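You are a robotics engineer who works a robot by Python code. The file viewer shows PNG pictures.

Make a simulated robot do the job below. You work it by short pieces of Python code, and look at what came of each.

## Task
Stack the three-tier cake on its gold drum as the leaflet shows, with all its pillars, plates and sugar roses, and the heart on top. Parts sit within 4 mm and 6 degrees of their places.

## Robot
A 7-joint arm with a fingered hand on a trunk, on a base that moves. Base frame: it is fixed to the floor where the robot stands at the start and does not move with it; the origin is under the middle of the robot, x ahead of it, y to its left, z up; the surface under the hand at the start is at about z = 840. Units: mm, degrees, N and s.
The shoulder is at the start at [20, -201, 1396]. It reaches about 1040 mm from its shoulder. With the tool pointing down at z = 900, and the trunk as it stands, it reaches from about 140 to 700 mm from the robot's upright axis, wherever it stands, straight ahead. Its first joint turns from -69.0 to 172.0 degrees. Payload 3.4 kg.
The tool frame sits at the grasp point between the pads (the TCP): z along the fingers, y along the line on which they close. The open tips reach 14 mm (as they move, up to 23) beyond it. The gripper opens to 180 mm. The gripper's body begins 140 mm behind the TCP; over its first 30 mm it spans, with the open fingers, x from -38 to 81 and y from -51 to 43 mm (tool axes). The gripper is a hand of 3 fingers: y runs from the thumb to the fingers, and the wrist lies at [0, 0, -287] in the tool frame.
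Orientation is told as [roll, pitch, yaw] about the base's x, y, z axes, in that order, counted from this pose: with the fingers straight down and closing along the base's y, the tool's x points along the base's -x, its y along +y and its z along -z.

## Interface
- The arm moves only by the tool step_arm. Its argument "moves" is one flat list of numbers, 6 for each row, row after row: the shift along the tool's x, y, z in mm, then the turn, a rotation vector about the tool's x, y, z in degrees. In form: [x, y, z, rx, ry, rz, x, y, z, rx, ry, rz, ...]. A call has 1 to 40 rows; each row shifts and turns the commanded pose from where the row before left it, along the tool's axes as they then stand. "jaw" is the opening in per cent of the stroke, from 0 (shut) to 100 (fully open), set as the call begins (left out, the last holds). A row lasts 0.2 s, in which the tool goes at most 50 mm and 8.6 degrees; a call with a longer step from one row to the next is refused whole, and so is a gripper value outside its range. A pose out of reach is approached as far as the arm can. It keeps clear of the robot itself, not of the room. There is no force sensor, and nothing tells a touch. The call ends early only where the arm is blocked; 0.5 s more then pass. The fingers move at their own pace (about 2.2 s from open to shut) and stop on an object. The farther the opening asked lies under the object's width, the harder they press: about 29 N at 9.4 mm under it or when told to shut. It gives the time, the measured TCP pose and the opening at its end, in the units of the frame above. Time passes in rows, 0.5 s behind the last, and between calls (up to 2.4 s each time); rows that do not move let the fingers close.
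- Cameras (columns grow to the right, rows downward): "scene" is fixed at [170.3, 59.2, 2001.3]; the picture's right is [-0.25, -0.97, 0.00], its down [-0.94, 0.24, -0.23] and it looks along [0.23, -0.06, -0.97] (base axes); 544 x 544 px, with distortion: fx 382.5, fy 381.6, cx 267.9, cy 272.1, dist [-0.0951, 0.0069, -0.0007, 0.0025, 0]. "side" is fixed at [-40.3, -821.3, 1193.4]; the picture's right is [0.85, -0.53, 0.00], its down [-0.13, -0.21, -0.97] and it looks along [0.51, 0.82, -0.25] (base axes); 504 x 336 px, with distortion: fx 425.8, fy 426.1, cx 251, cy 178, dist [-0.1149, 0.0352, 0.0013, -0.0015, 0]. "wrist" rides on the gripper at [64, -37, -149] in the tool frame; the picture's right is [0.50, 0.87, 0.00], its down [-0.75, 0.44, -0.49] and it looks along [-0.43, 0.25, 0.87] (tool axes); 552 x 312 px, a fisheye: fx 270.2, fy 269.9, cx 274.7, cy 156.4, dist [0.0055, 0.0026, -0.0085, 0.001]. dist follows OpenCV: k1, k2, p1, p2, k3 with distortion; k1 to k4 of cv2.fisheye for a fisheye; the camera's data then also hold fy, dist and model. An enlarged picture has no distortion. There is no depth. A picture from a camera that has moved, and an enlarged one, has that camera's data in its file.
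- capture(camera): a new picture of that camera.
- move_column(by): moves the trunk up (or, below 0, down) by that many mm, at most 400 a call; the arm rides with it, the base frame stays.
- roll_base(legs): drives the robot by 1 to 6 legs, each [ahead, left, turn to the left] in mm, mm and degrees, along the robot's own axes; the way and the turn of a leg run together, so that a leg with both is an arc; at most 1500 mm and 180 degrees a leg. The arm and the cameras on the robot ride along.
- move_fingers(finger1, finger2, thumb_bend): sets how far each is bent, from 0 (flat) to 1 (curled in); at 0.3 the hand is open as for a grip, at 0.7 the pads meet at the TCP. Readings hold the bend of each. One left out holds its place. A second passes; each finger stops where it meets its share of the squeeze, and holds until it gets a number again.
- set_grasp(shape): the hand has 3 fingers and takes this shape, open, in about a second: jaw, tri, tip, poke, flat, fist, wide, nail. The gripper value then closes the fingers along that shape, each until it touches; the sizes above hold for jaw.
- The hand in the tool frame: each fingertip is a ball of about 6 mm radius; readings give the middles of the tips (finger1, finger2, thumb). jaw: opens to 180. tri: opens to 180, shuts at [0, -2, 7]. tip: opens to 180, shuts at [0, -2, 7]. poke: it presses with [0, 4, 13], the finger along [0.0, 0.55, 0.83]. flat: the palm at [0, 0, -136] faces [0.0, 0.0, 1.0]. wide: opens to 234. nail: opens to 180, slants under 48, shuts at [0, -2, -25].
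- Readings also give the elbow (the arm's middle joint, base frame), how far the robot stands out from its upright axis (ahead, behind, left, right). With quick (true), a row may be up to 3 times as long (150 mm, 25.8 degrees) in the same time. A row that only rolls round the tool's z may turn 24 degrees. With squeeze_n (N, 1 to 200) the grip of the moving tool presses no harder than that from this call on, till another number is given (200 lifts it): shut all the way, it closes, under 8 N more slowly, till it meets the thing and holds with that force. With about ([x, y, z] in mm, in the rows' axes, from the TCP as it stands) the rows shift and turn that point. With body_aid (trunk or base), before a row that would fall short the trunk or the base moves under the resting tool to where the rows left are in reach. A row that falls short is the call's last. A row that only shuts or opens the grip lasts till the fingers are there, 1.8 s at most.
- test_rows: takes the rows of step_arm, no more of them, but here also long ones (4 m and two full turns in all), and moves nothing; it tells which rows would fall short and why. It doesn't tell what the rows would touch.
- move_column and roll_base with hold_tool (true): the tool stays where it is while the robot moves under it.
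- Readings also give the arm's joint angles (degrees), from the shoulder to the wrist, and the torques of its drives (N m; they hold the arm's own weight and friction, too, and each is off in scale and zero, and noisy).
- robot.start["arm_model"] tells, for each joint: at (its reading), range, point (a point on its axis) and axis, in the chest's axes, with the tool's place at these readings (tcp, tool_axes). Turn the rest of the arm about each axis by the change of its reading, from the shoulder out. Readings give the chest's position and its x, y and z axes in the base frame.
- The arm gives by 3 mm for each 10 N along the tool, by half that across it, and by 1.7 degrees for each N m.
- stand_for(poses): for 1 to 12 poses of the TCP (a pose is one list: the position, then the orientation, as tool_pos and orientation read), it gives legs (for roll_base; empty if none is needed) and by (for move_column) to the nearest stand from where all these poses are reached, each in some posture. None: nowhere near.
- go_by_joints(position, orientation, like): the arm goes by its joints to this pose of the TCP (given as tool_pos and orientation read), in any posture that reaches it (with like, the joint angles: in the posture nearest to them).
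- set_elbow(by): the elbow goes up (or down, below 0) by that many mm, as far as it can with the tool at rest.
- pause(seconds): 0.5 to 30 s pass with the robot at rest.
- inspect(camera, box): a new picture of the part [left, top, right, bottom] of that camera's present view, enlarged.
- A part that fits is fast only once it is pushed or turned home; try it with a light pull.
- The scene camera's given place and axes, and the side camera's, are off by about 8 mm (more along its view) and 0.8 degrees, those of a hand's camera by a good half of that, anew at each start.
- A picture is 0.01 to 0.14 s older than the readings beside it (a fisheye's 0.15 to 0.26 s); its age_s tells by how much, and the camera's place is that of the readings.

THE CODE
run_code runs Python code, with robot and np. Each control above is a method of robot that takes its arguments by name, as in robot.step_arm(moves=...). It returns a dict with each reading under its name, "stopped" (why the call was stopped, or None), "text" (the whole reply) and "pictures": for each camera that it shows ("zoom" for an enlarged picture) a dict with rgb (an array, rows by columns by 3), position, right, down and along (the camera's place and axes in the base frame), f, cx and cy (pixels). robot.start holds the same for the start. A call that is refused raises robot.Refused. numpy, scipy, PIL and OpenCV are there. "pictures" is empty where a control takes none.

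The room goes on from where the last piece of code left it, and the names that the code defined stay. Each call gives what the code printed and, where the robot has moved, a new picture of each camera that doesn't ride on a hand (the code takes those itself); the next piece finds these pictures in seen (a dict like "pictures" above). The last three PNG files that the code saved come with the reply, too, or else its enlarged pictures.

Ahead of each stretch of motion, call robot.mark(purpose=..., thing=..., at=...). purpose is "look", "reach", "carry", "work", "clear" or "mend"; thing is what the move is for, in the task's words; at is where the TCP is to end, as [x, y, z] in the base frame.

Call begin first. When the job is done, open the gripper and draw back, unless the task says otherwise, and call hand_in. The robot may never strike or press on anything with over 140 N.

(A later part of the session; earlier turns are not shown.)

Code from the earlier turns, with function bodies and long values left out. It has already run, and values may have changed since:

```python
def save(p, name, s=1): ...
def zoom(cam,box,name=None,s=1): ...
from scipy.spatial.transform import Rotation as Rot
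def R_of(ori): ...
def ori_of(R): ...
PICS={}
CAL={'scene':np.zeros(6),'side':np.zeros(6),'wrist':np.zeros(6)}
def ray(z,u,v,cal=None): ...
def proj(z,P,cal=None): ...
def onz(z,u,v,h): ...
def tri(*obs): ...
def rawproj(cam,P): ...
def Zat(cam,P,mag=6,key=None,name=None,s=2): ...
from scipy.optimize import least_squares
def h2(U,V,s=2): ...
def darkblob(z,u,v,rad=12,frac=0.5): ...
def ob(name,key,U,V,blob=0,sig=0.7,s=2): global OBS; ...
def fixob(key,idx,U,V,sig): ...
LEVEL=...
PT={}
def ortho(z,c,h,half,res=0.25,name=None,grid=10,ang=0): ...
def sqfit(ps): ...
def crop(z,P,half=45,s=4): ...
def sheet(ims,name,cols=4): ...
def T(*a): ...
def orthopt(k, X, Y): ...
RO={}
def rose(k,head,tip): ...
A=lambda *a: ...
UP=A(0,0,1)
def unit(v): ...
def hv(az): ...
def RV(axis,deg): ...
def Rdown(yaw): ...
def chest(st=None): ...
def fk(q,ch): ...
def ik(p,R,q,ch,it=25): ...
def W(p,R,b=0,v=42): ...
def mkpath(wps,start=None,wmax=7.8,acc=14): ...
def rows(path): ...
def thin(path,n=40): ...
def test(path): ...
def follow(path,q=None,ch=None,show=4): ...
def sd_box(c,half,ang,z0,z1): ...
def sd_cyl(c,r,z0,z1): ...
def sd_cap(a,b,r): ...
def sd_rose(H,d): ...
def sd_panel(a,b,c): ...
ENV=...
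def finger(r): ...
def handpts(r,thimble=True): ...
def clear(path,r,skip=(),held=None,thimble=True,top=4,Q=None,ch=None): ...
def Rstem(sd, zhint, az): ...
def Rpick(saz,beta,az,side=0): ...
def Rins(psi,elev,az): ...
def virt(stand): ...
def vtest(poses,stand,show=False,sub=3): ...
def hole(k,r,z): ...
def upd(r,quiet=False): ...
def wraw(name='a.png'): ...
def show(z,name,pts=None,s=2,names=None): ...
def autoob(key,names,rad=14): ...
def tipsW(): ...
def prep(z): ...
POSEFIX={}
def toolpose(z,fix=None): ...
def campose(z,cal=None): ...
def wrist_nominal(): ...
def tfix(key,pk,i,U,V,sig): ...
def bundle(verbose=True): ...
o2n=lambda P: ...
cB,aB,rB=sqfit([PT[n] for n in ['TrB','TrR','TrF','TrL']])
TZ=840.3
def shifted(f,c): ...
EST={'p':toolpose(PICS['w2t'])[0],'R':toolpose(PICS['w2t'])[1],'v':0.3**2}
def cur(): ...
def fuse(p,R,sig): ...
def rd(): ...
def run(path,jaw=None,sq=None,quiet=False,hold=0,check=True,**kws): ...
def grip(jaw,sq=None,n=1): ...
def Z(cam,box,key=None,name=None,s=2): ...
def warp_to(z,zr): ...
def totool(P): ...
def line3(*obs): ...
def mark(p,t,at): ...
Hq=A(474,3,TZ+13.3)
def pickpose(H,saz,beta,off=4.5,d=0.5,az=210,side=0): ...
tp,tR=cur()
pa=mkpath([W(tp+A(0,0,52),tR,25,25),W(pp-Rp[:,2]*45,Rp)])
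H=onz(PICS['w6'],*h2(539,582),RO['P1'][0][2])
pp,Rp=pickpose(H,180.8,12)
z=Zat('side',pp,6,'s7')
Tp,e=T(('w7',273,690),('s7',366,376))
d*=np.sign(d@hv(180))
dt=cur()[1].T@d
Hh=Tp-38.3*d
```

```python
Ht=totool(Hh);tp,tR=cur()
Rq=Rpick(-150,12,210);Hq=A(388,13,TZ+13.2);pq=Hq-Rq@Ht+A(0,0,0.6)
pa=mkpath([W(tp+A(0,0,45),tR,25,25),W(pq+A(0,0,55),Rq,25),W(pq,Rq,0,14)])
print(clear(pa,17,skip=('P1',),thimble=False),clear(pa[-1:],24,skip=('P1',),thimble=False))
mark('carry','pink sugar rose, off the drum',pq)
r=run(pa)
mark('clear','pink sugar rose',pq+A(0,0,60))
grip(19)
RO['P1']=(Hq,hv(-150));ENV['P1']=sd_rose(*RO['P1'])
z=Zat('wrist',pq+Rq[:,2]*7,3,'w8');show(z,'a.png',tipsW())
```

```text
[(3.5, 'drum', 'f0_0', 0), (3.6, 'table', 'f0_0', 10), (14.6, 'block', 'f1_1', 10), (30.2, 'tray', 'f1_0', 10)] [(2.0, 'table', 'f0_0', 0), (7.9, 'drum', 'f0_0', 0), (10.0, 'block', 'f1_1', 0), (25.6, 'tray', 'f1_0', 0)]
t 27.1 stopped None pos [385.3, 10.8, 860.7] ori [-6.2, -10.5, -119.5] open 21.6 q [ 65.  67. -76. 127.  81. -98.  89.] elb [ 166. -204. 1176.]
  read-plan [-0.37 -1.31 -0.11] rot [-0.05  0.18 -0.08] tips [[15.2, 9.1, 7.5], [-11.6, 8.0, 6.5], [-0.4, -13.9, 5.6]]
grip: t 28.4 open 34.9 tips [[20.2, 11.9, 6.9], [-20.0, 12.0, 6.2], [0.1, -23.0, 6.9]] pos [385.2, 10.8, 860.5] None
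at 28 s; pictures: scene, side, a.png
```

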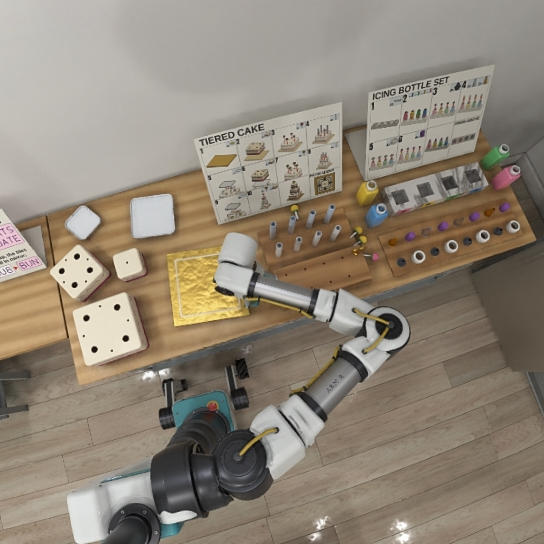

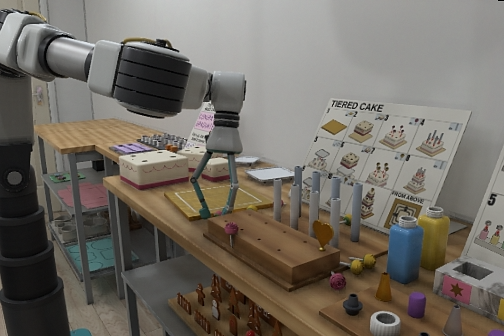

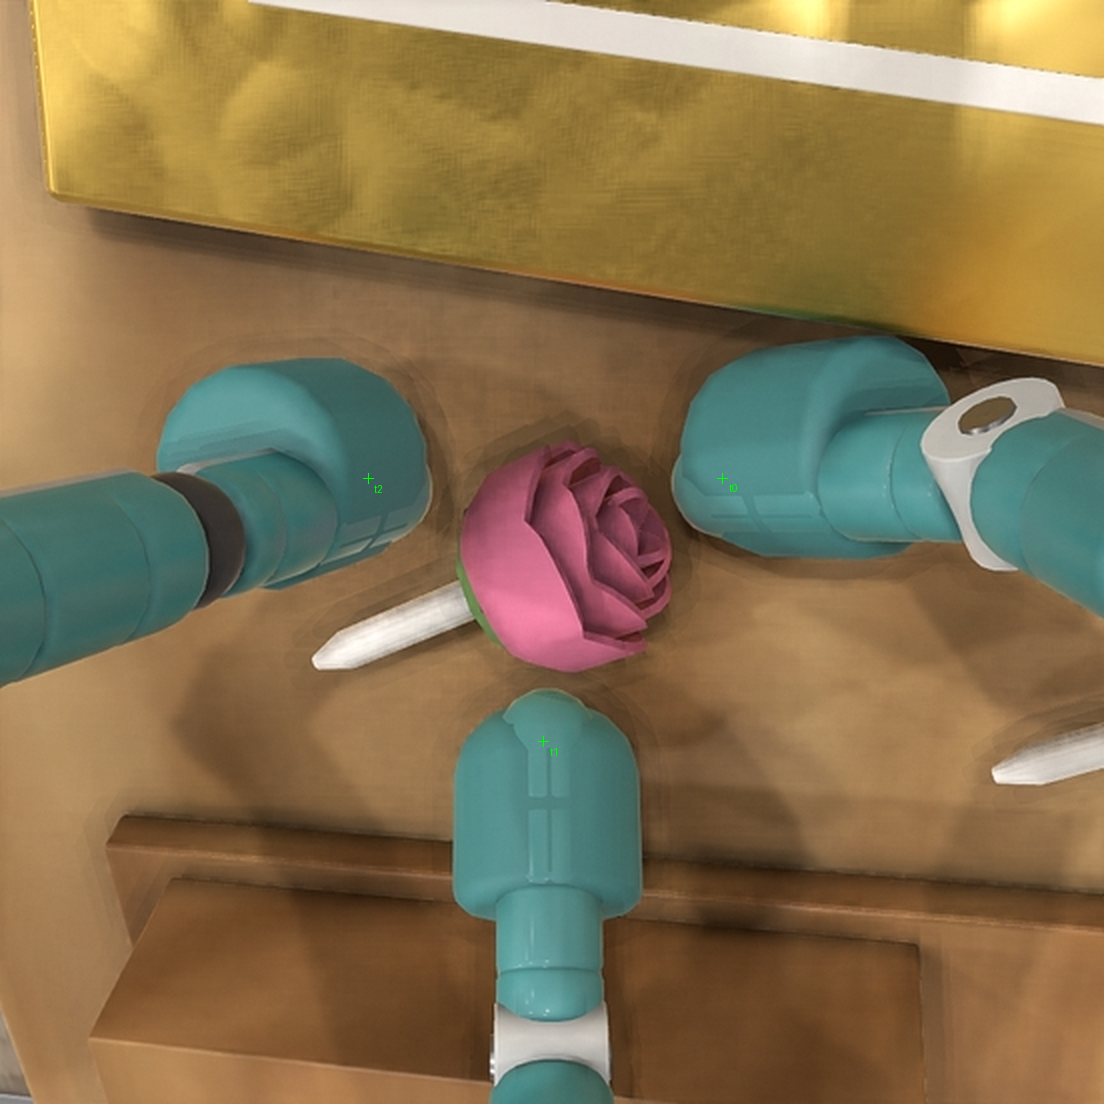

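```python
tp,tR=cur()
r=run(mkpath([W(tp+A(3,2,48),tR,0,30)]),quiet=True)
Rg=Rdown(aB-90);pg=A(cB[0],cB[1],cB[2]-12)
mark('reach','big tier',pg)
pa=mkpath([W(A(390,120,985),Rdown(-112),70),W(A(388,330,990),Rg,60),W(pg+A(0,0,65),Rg)])
print(clear(pa[:3],45,thimble=False),clear(pa[3:],96,thimble=False))
r=run(pa,jaw=100,sq=200)
r=upd(robot.set_grasp(shape='wide'));print(r['fingertips'],r['bend'])
p=wraw()
z=Zat('wrist',cB,1.6,'w9');show(z,'b.png',PT)
z=Zat('side',cB+A(0,0,40),4,'s9');show(z,'c.png',tipsW())
```

```text
[(25.9, 'block', 'f1_0', 0), (34.3, 'drum', 'f0_0', 0), (39.0, 'P1', 'f0_0', 0), (45.7, 'table', 'f0_0', 0)] [(39.6, 'big', 'f0_0', 11), (69.6, 'block', 'f1_0', 0), (78.7, 'drum', 'f0_0', 0), (82.4, 'mid', 'f0_0', 11)]
t 32.8 stopped None pos [383.5, 459.4, 972.0] ori [0.0, 0.0, -84.9] open 180.0 q [ 86.  11. -83. 119.  87. -98. 102.] elb [ 390.   98. 1215.]
  read-plan [-3.27  1.34 -1.03] rot [0.   0.   0.12] tips [[83.4, 48.3, 6.9], [-84.1, 49.1, 7.6], [0.0, -96.8, 6.9]]
t 33.8 stopped None pos [383.5, 459.5, 972.0] ori [0.0, 0.1, -84.9] open 233.9 q [ 86.  11. -83. 119.  87. -98. 102.] elb [ 390.   98. 1215.]
[[106.8, 62.2, -9.9], [-106.9, 61.9, -9.6], [-0.1, -124.8, -9.5]] [0.11, 0.11, 0.31]
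mount [  65.76  -37.14 -149.44]
at 34 s; pictures: scene, side, a.png, b.png, c.png
```

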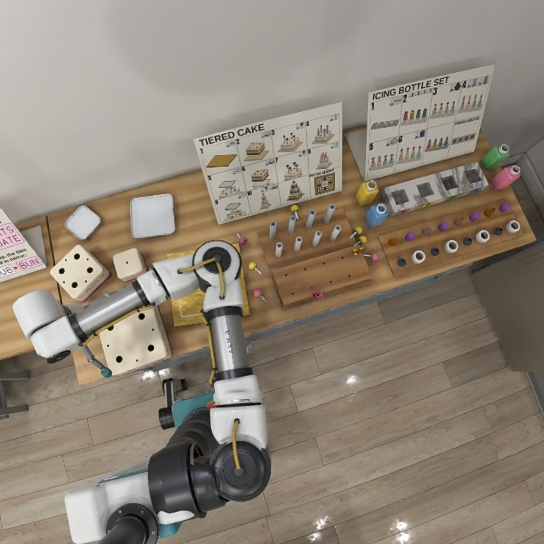

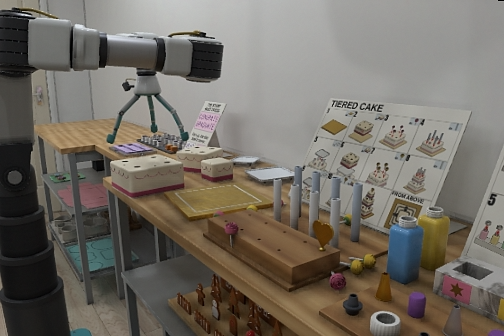

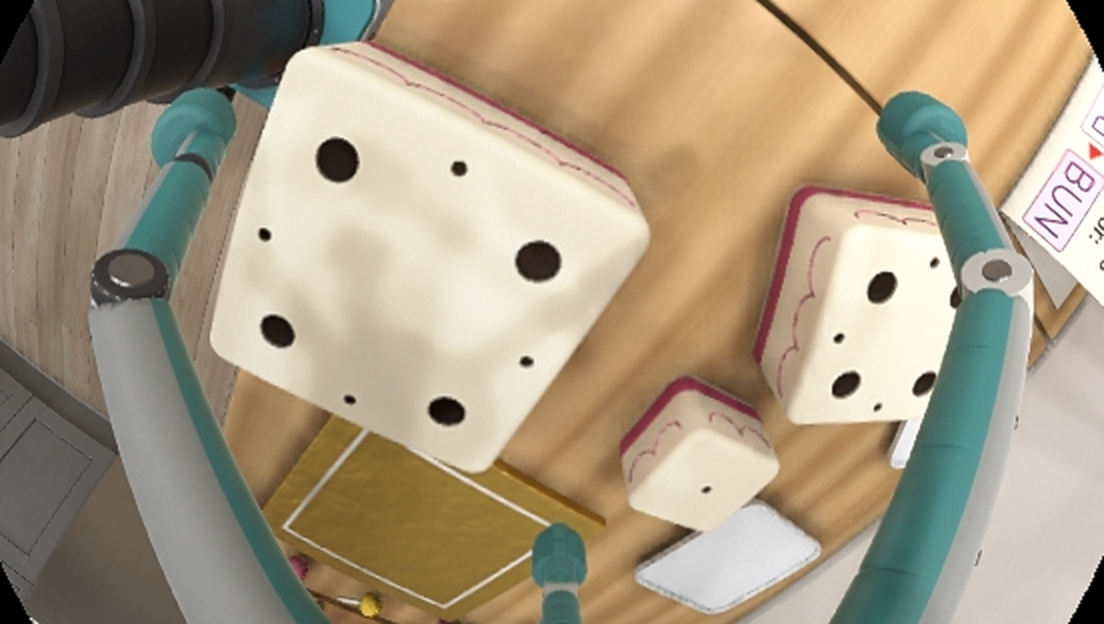

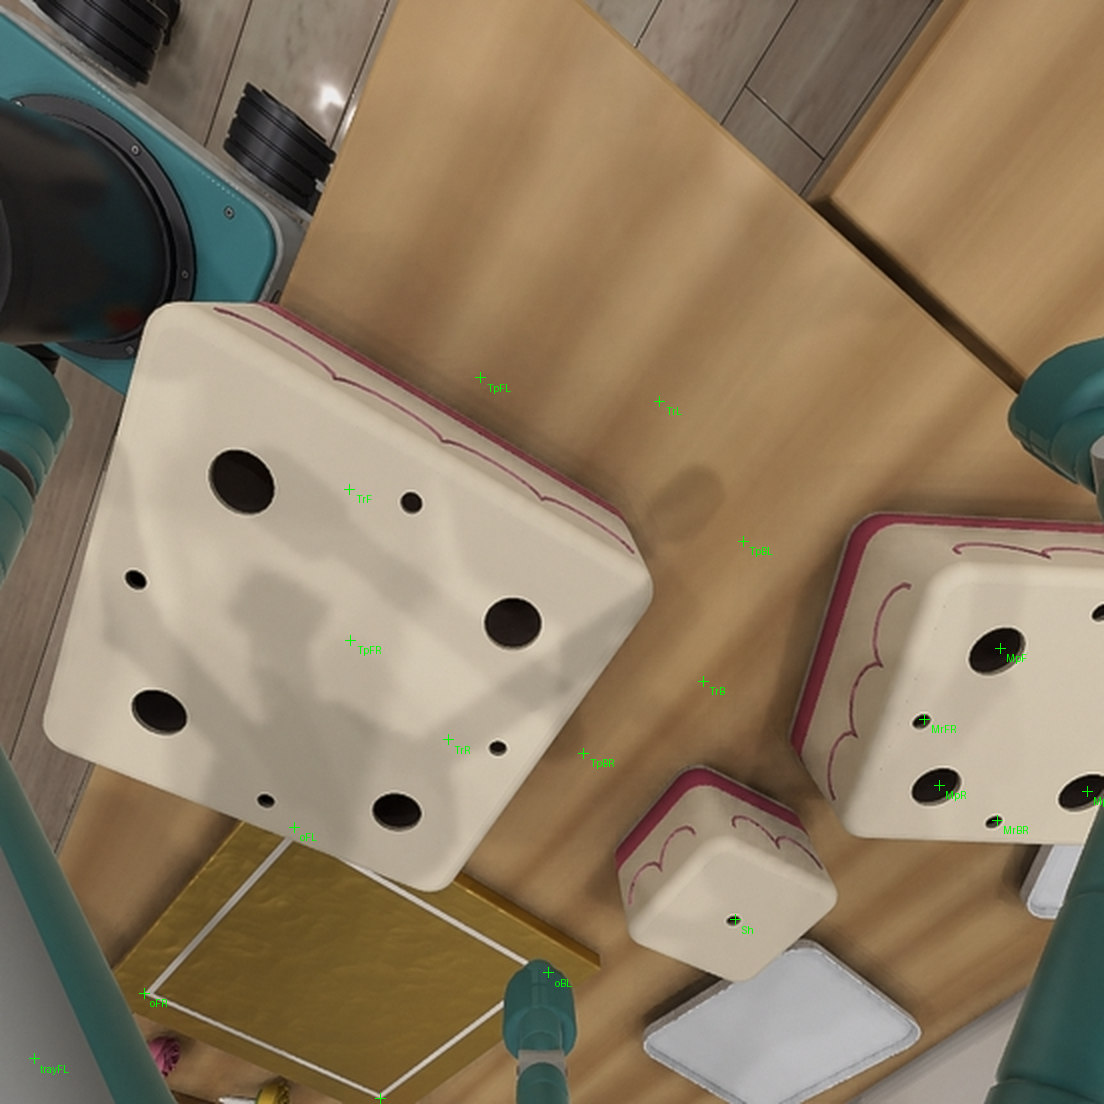

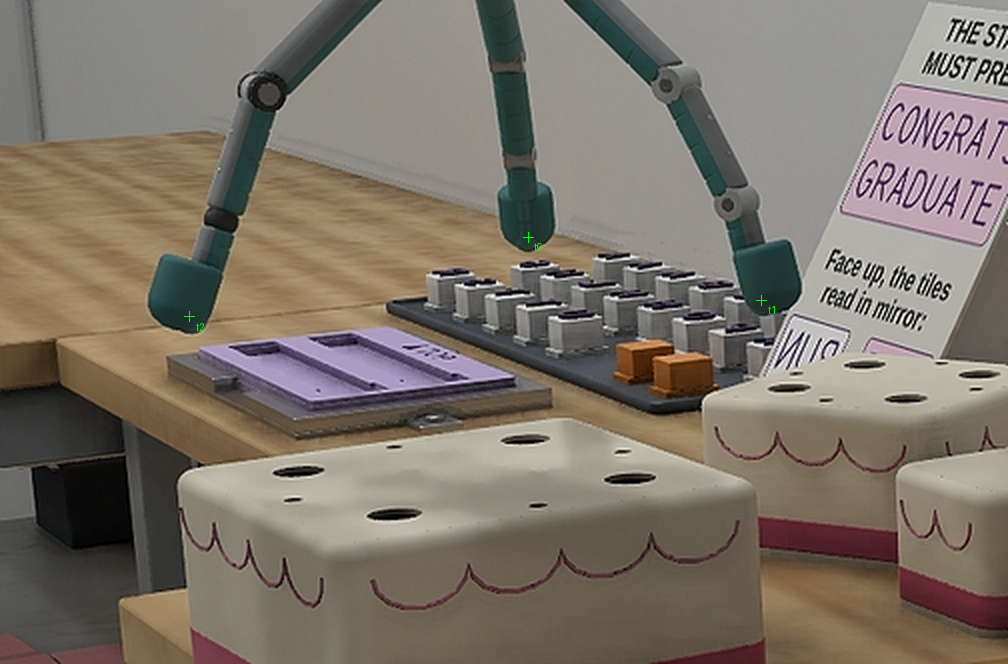

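```python
z=PICS['w9']
def holes_on(z,uvs,h,rad):
    return [onz(z,*darkblob(z,*h2(U,V),r_),h) for (U,V),r_ in zip(uvs,rad)]
hp=holes_on(z,[(241,481),(513,623),(397,811),(160,712)],920,[26]*4);hr=holes_on(z,[(411,502),(498,748),(266,800),(136,579)],920,[10]*4)
print(sqfit(hp),sqfit(hr))
r=upd(robot.pause(seconds=1.0))
z=Zat('wrist',A(350,390,920),1.8,'w10');show(z,'a.png',{str(i):P for i,P in enumerate(hp+hr)})
z=Z('scene',[45,180,400,400],'c10')[0];show(z,'b.png',{**PT,**{k:v[0] for k,v in RO.items()}})
```

```text
(array([342.82, 392.89, 920.  ]), np.float64(-39.92260501123395), array([66.37, 66.47, 66.38, 66.46])) (array([342.91, 392.55, 920.  ]), np.float64(5.07953662015658), array([67.08, 67.  , 67.05, 67.01]))
t 34.8 stopped None pos [383.5, 459.6, 972.0] ori [0.0, 0.1, -84.9] open 233.9 q [ 86.  11. -83. 119.  87. -98. 102.] elb [ 390.   98. 1215.]
at 35 s; pictures: scene, side, a.png, b.png
```

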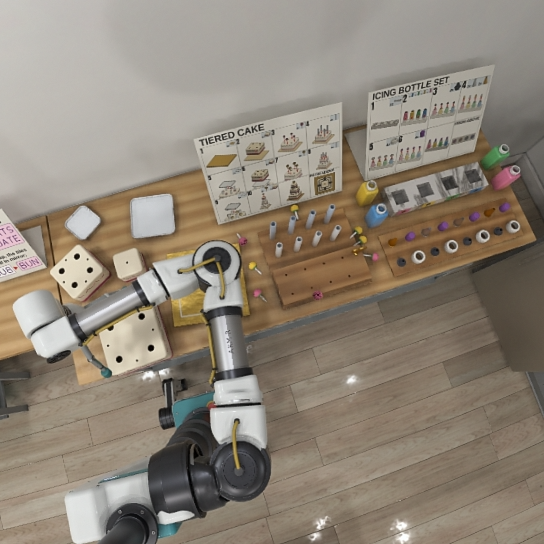

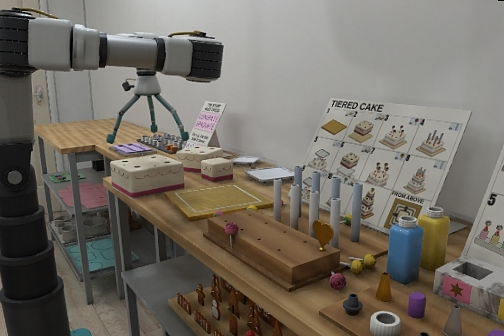

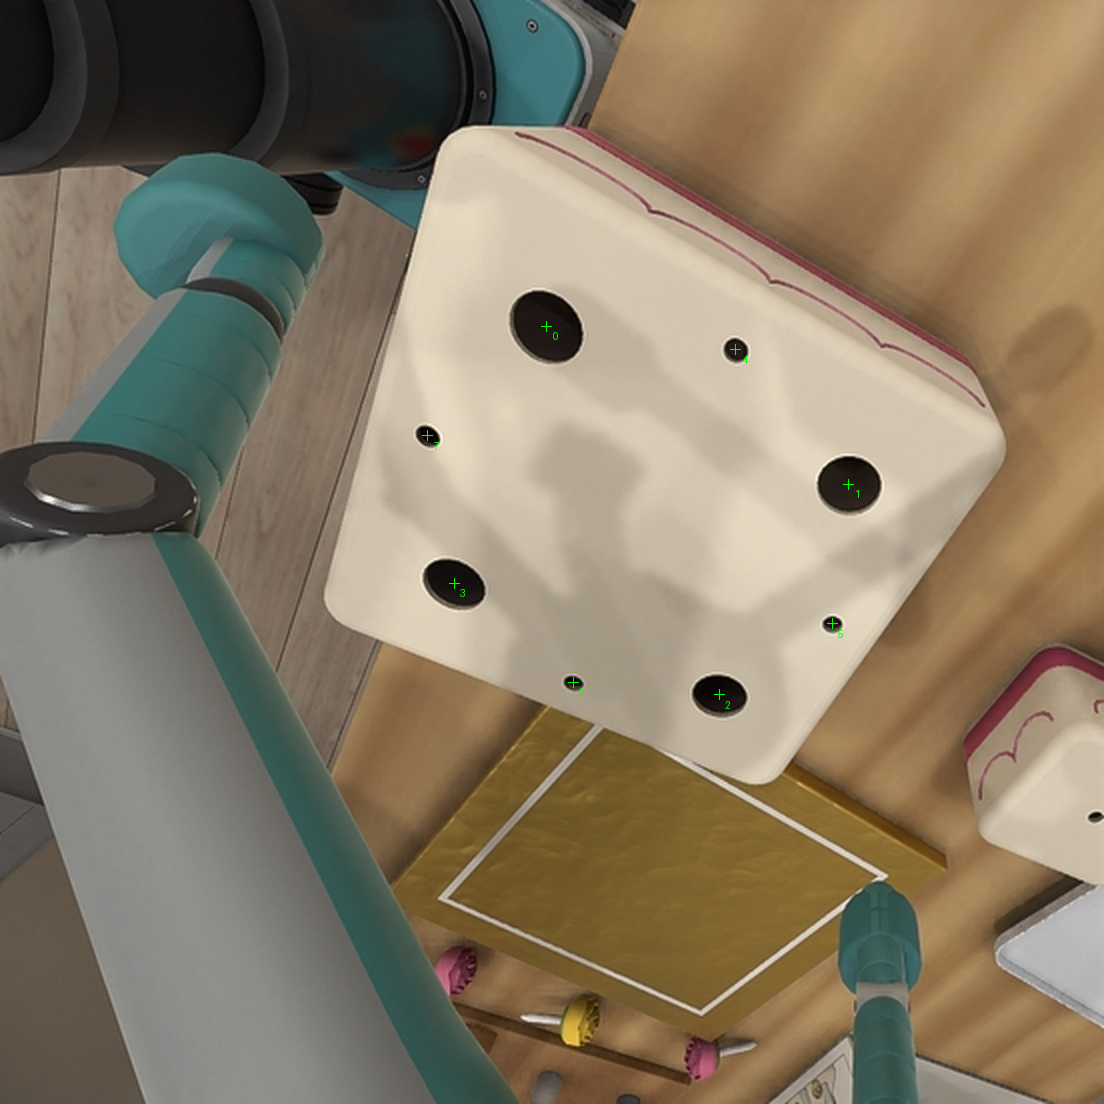

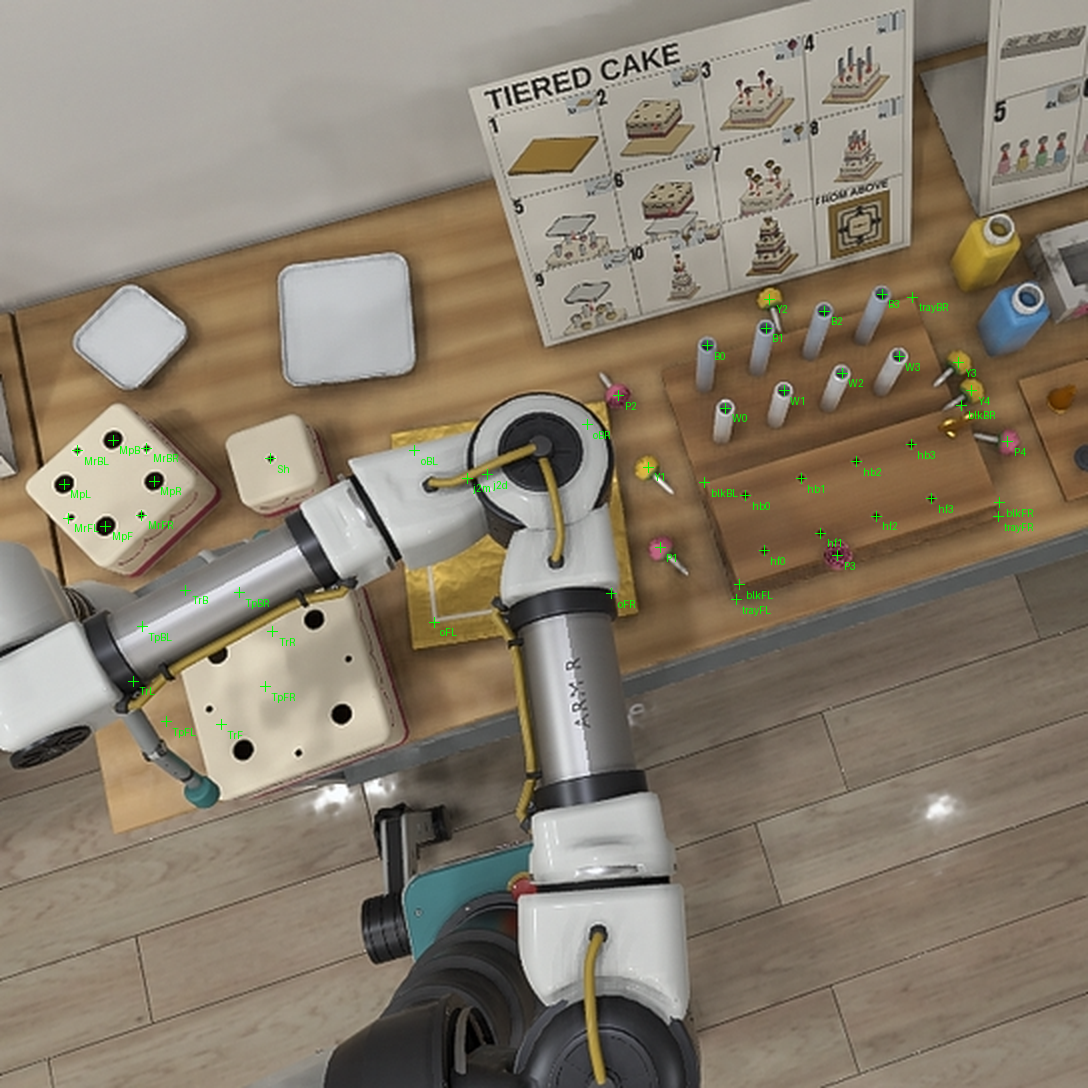

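```python
for k in ('w9',): PICS[k]['pid']=PICS['w10']['pid'];PICS[k]['ep']=PICS['w10']['ep'];PICS[k]['eR']=PICS['w10']['eR']
NN=['UpFL','UpBL','UpBR','UpFR','UrL','UrB','UrR','UrF']
for n,P in zip(NN,hp+hr): PT[n]=P
autoob('w10',NN[:4],28);autoob('w10',NN[4:],11)
z=Zat('scene',A(335,395,920),6,'c11');autoob('c11',['UpFL','UpBR','UpFR'],26);autoob('c11',['UrL','UrR','UrF'],11)
for n,(U,V) in zip(NN,[(298,471),(524,439),(630,478),(394,514),(394,447),(623,452),(538,505),(294,500)]): ob(n,'s9',U,V)
autoob('w9',['MpF','MpR'],22);autoob('w9',['MrFR','MrBR','Sh'],8)
ob('oFR','w10',439,899,sig=1);ob('oBR','w10',703,1015,sig=1);ob('oBL','w10',888,877,sig=1)
ob('oFR','w6',252,880,sig=1);ob('oBR','w6',891,734,sig=1)
LEVEL.append(NN)
bundle()
cU,aU,rU=sqfit([PT[n] for n in NN[4:]]);print(cU,aU,rU,sqfit([PT[n] for n in NN[:4]]))
cD,aD,rD=sqfit([PT[n] for n in ['oFL','oFR','oBR','oBL']]);aD-=45;print(cD,aD,rD)
print([ (n,PT[n]) for n in ('hf0','hb3','W0','B0','Sh')])
```

```text
UpFL [-0.1  0.1]; UpBL [-0.1  0. ]; UpBR [-0.1  0.1]; UpFR [-0.1  0. ]; 
UrL [-0.1  0.1]; UrB [-0.1 -0. ]; UrR [-0.1 -0. ]; UrF [-0.2  0.1]; 
UpFL [-1.6  0.9]; UpBR [-1.2 -0.2]; UpFR [-1.2  0.4]; 
UrL [-2.3  1. ]; UrR [-1.9  0.3]; UrF [-2.2  1. ]; 
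MpF [-2.2  1. ]; MpR [-1.8  0.3]; 
MrFR [-1.9  0.9]; MrBR [-1.9  0.6]; Sh [-1.   0.1]; 
cost 29.37111365102946 453
scene [ 7.3  -7.61 -7.21 -0.78  0.05 -0.74] +- [2.75 2.36 1.63 0.11 0.14 0.08]
side [-2.14 -4.29 -2.55  0.14  0.57 -0.08] +- [1.41 1.28 1.22 0.05 0.08 0.07]
wrist [ 1.17 -5.43 -4.82 -0.25 -0.01  0.09] +- [0.41 0.39 0.68 0.08 0.09 0.09]
 true [490.83 127.59 916.95] reading err [-0.43  0.11 -0.65] camdata err [0.34 0.76 0.  ] rot [-0.01  0.01  0.02]
 true [383.83 460.72 972.44] reading err [-0.33 -1.22 -0.44] camdata err [-0.08  0.35 -0.25] rot [ 0.   -0.03 -0.  ]
 true [ 372.82 -154.11 1008.65] reading err [ 1.38  0.01 -1.05] camdata err [-0.91  0.57 -0.55] rot [-0.01  0.01  0.01]
 true [ 395.59 -494.13 1158.13] reading err [ 0.11 -0.77 -0.03] camdata err [-0.63 -0.04  1.1 ] rot [ 0.1  -0.03  0.07]
 true [522.51 121.1  935.38] reading err [-0.11  0.    1.22] camdata err [0.1  0.23 0.07] rot [-0.07  0.07 -0.1 ]
  big oBL w2 [-4.14 -0.92]
  big FIX w0_f [-0.68  3.33]
  big FIX w2t [-0.48 -2.48]
  big FIX w2t [-1.78  1.03]
  big FIX w2t [1.77 0.52]
[342.91 392.83 919.95] 5.0904614289271795 [67.11 67.06 67.04 67.06] (array([342.84, 393.  , 919.93]), np.float64(-39.874101767062584), array([66.47, 66.59, 66.58, 66.55]))
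[454.75 153.37 852.35] -5.909613824994096 [128.62 128.32 128.86 128.78]
[('hf0', array([353.03, -86.81, 880.01])), ('hb3', array([ 420.54, -264.06,  880.06])), ('W0', array([487.76, -81.23, 947.96])), ('B0', array([547.52, -78.61, 967.86])), ('Sh', array([567.98, 367.79, 900.12]))]
at 35 s; pictures: 238_zoom.png
```

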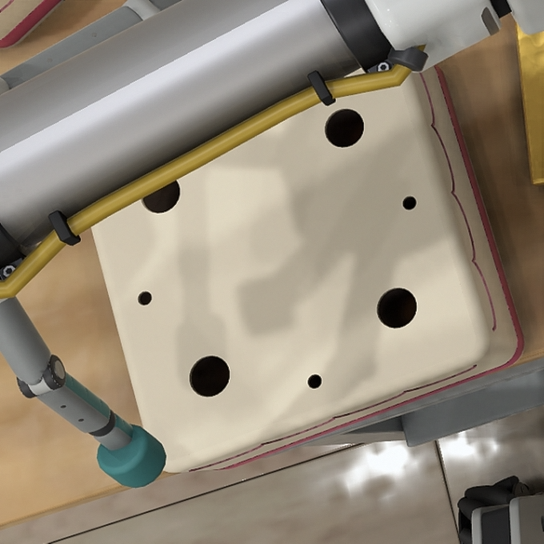

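```python
def setest(z,sig=0.3): EST['p'],EST['R']=toolpose(z);EST['v']=sig**2
setest(PICS['w10'])
ENV['big']=sd_box(cU,A(84.5,84.5),aU,TZ,920)
Rg=Rdown(aU-90);pg=A(cU[0],cU[1],906)
mark('reach','big tier',pg)
pa=mkpath([W(pg+A(0,0,45),Rg,25,30),W(pg,Rg,0,18)]);print(clear(pa,123.5,thimble=False))
r=run(pa)
z=Zat('wrist',cU,1.5,'w11');show(z,'a.png',{n:PT[n] for n in NN})
print(r['joint torques'])
```

```text
[(13.8, 'big', 'f0_0', 6), (60.0, 'drum', 'f1_0', 6), (69.3, 'table', 'f0_0', 6), (91.6, 'mid', 'f0_0', 1)]
t 36.6 stopped None pos [342.8, 390.3, 905.4] ori [-0.1, -0.2, -85.0] open 233.9 q [ 80.  21. -90. 132.  79. -95. 105.] elb [ 366.   26. 1173.]
  read-plan [-0.11 -2.53 -0.6 ] rot [-0.21  0.08 -0.09] tips [[108.1, 62.4, -9.9], [-108.0, 61.6, -10.1], [-0.1, -124.8, -9.5]]
[19.97, -0.91, 9.29, 0.77, -0.63, 0.1, 0.05]
at 37 s; pictures: scene, side, a.png
```

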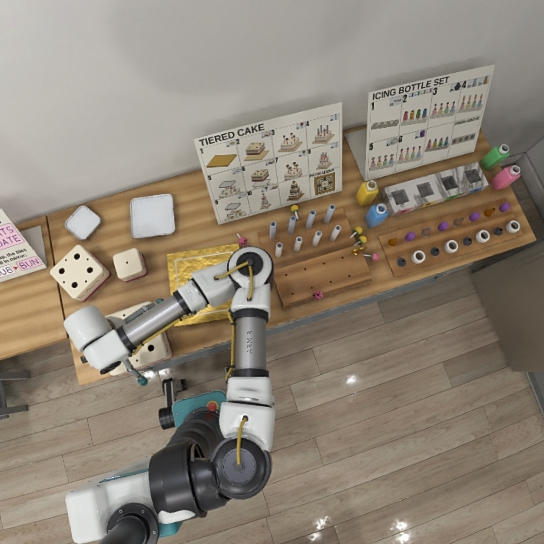

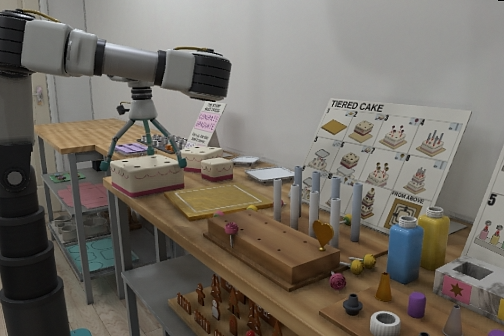

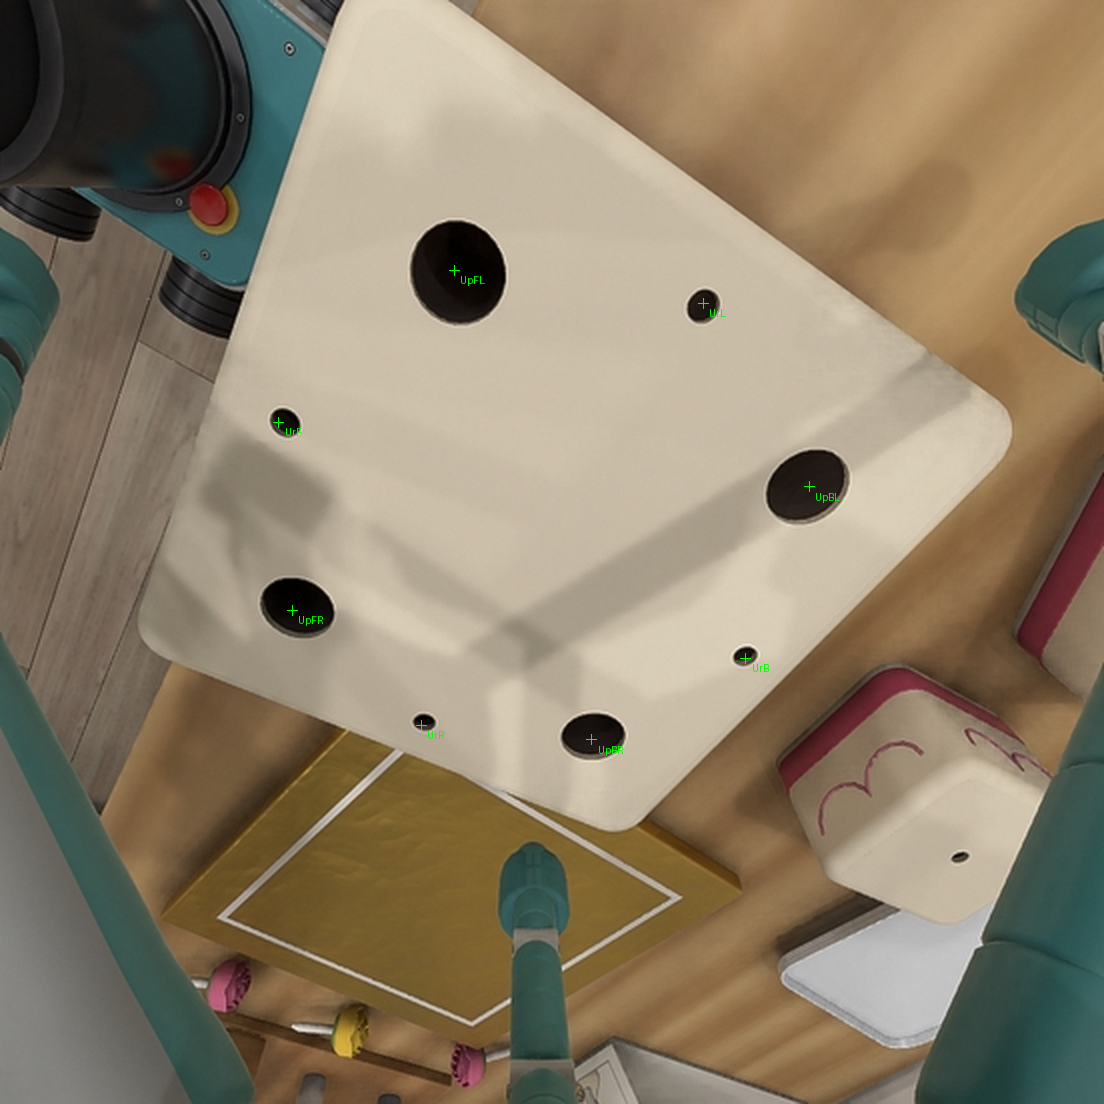

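```python
def pnp(items,sp=2.0,sr=0.2,apply=True,verbose=True):
    # items: (picture, world point, u, v); finds the tool pose in the landmarks' frame
    def res(x):
        c=dict(CAL,fix=x);return np.r_[np.concatenate([(proj(z,P,c)-[u,v])/0.5 for z,P,u,v in items]),x[:3]/sp,x[3:]/sr]
    s=least_squares(res,np.zeros(6),loss='soft_l1',f_scale=2);z=items[0][0];POSEFIX[prep(z)['pid']]=s.x
    if verbose: print('pnp fix',s.x,'rms px',np.sqrt(np.mean(s.fun[:-6]**2))*0.5,'pose',toolpose(z)[0])
    if apply: setest(z,0.25);bake(z)
    return s.x
def bake(z):
    f=POSEFIX.pop(z['pid'],None)
    if f is None: return
    for y in list(PICS.values())+[z]:
        if y.get('pid')==z['pid'] and y.get('_b') is not f:
            y['ep'],y['eR']=y['ep']+f[:3],Rot.from_rotvec(np.radians(f[3:])).as_matrix()@y['eR'];y['_b']=f
def holeitems(z,pts,rmm):
    out=[]
    for P in pts:
        u,v=proj(z,P);o,Rc=campose(z);dep=(P-o)@Rc[:,2];rad=int(rmm*z['f']/dep*1.35+5)
        if dep>0 and rad*0.6<u<z['rgb'].shape[1]-rad*0.6 and rad*0.6<v<z['rgb'].shape[0]-rad*0.6: out.append((z,P,*darkblob(z,u,v,rad)))
    return out
z=PICS['w11'];pnp(holeitems(z,[PT[n] for n in NN[:4]],9.75)+holeitems(z,[PT[n] for n in NN[4:]]+[PT['Sh']],3.5))
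r=grip(0,200,n=2)
print(r['joint torques'],r['bend'])
z=Zat('wrist',cU,1.5,'w12');show(z,'a.png',{**{n:PT[n] for n in NN},**tipsW()})
z=Zat('side',cU+A(0,0,10),4,'s12');show(z,'b.png',tipsW())
```

```text
pnp fix [-0.78  0.23  2.41 -0.01  0.03  0.02] rms px 0.20375366917429175 pose [342.9  391.53 908.15]
grip: t 39.2 open 183.1 tips [[89.9, 49.5, 3.3], [-86.9, 47.9, 3.6], [-0.5, -88.5, 8.9]] pos [341.9, 390.8, 906.2] None
[20.94, 0.34, 9.56, -1.21, -1.71, -0.37, 0.08] [0.26, 0.28, 0.32]
at 39 s; pictures: scene, side, a.png, b.png
```

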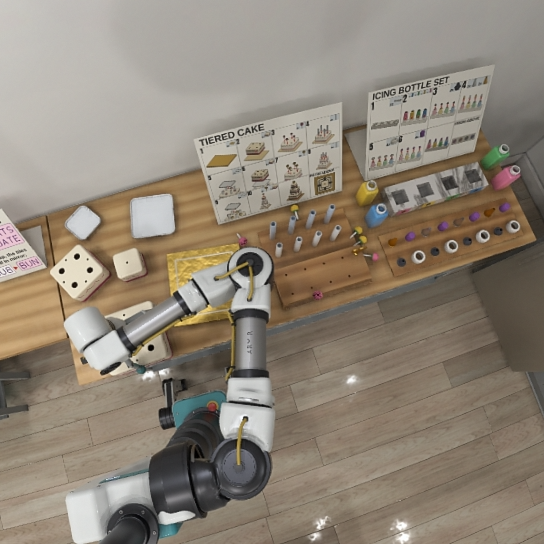

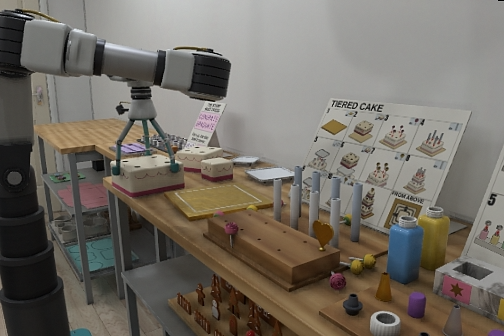

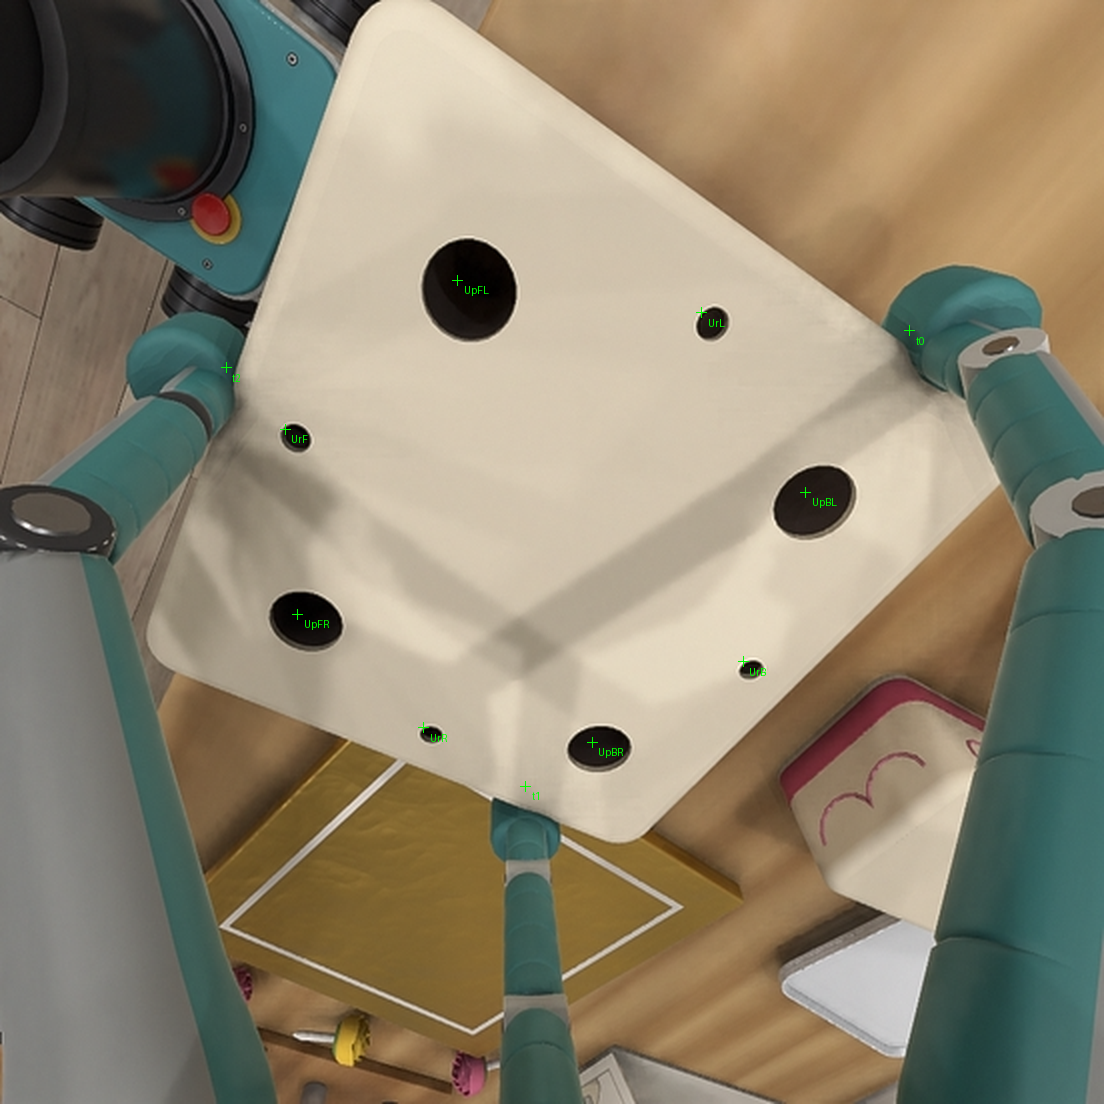

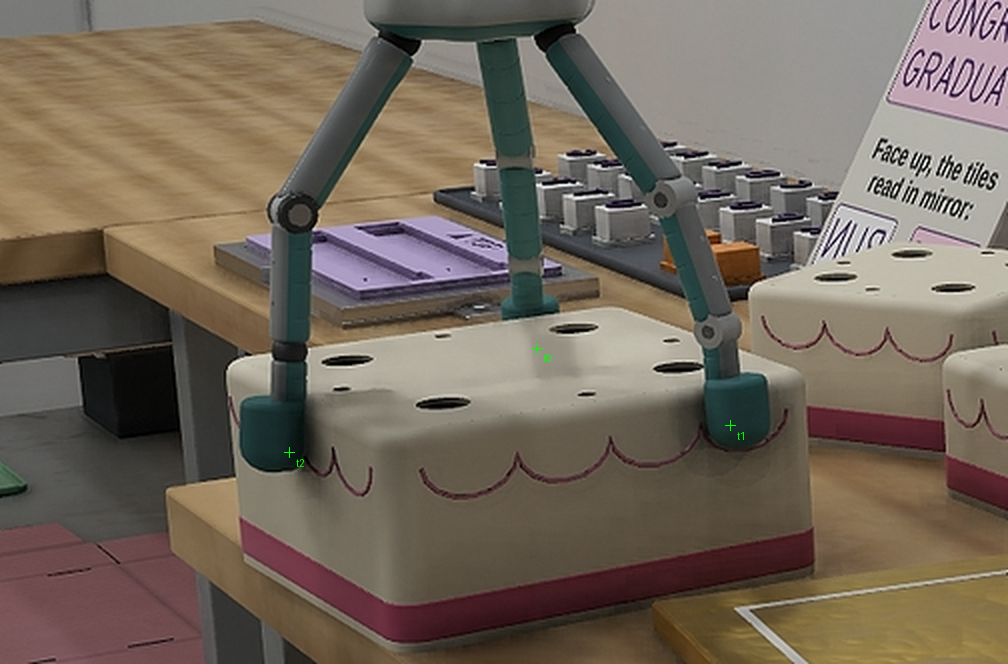

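```python
def tiermodel(rp,rr):
    return np.array([hv(45+90*i)*rp for i in range(4)]+[hv(90*i)*rr for i in range(4)])
MB=tiermodel(66.55,67.07)
def fitobj(model,rmm,c0,R0_,zs,sp=6,sr=3,it=2):
    # pose of a holed top face from pictures; zs: list of (picture, indices or None)
    x=np.zeros(6);f=lambda x:(c0+x[:3],Rot.from_rotvec(np.radians(x[3:])).as_matrix()@R0_)
    for _ in range(it):
        c,R=f(x);items=[]
        for z,ids in zs:
            for i in (ids if ids is not None else range(len(model))):
                items+=[(z,i,u,v) for _,_,u,v in holeitems(z,[c+R@model[i]],rmm[i])]
        def res(x):
            c,R=f(x);return np.r_[np.concatenate([(proj(z,c+R@model[i])-[u,v])/0.5 for z,i,u,v in items]),x[:3]/sp,x[3:]/sr]
        s=least_squares(res,x,loss='cauchy',f_scale=2);x=s.x
    c,R=f(x);print('fit n',len(items),'res px',np.round(np.abs(s.fun[:-6]).reshape(-1,2).max(1)*0.5,1),'centre',c,'rpy',Rot.from_matrix(R).as_euler('xyz',degrees=True))
    return c,R
RMM=[9.75]*4+[3.5]*4
c,R=fitobj(MB,RMM,cU+A(3,-1,0),RV(UP,aU),[(PICS['w12'],None)])
tp,tR=cur();ct,Rt=tR.T@(c-tp),tR.T@R;print(ct)
mark('carry','big tier',A(cD[0],cD[1],920))
r=run(mkpath([W(tp+A(0,0,30),tR,0,8)]))
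print(r['joint torques'])
tp,tR=cur()
z=Zat('wrist',tp+tR@ct,1.5,'w13');c,R=fitobj(MB,RMM,tp+tR@ct,tR@Rt,[(z,None)]);show(z,'a.png',{str(i):c+R@m for i,m in enumerate(MB)});print(tR.T@(c-tp))
z=Zat('side',c-A(0,0,20),4,'s13');show(z,'b.png',{str(i):c+R@m for i,m in enumerate(MB)})
```

```text
fit n 8 res px [0.4 0.4 0.3 0.3 0.5 0.5 0.4 0.2] centre [345.68 392.66 920.56] rpy [-0.1   0.06  4.98]
[  0.84   2.86 -12.41]
t 40.7 stopped None pos [343.4, 391.2, 937.5] ori [-0.3, -0.3, -84.9] open 182.2 q [ 83.  21. -86. 133.  84. -96. 106.] elb [ 373.   30. 1194.]
  read-plan [ 0.5  -0.33 -0.65] rot [-0.15  0.23  0.02] tips [[90.0, 50.4, 2.9], [-87.6, 49.9, 3.7], [-0.1, -79.7, 10.5]]
[26.18, -1.45, 15.3, 0.9, -1.44, -0.08, 0.09]
fit n 8 res px [0.4 0.5 0.3 0.4 0.4 0.4 0.4 0.2] centre [352.39 393.12 948.22] rpy [-0.1  -0.03  4.99]
[  0.75   9.51 -10.18]
at 41 s; pictures: scene, side, a.png, b.png
```

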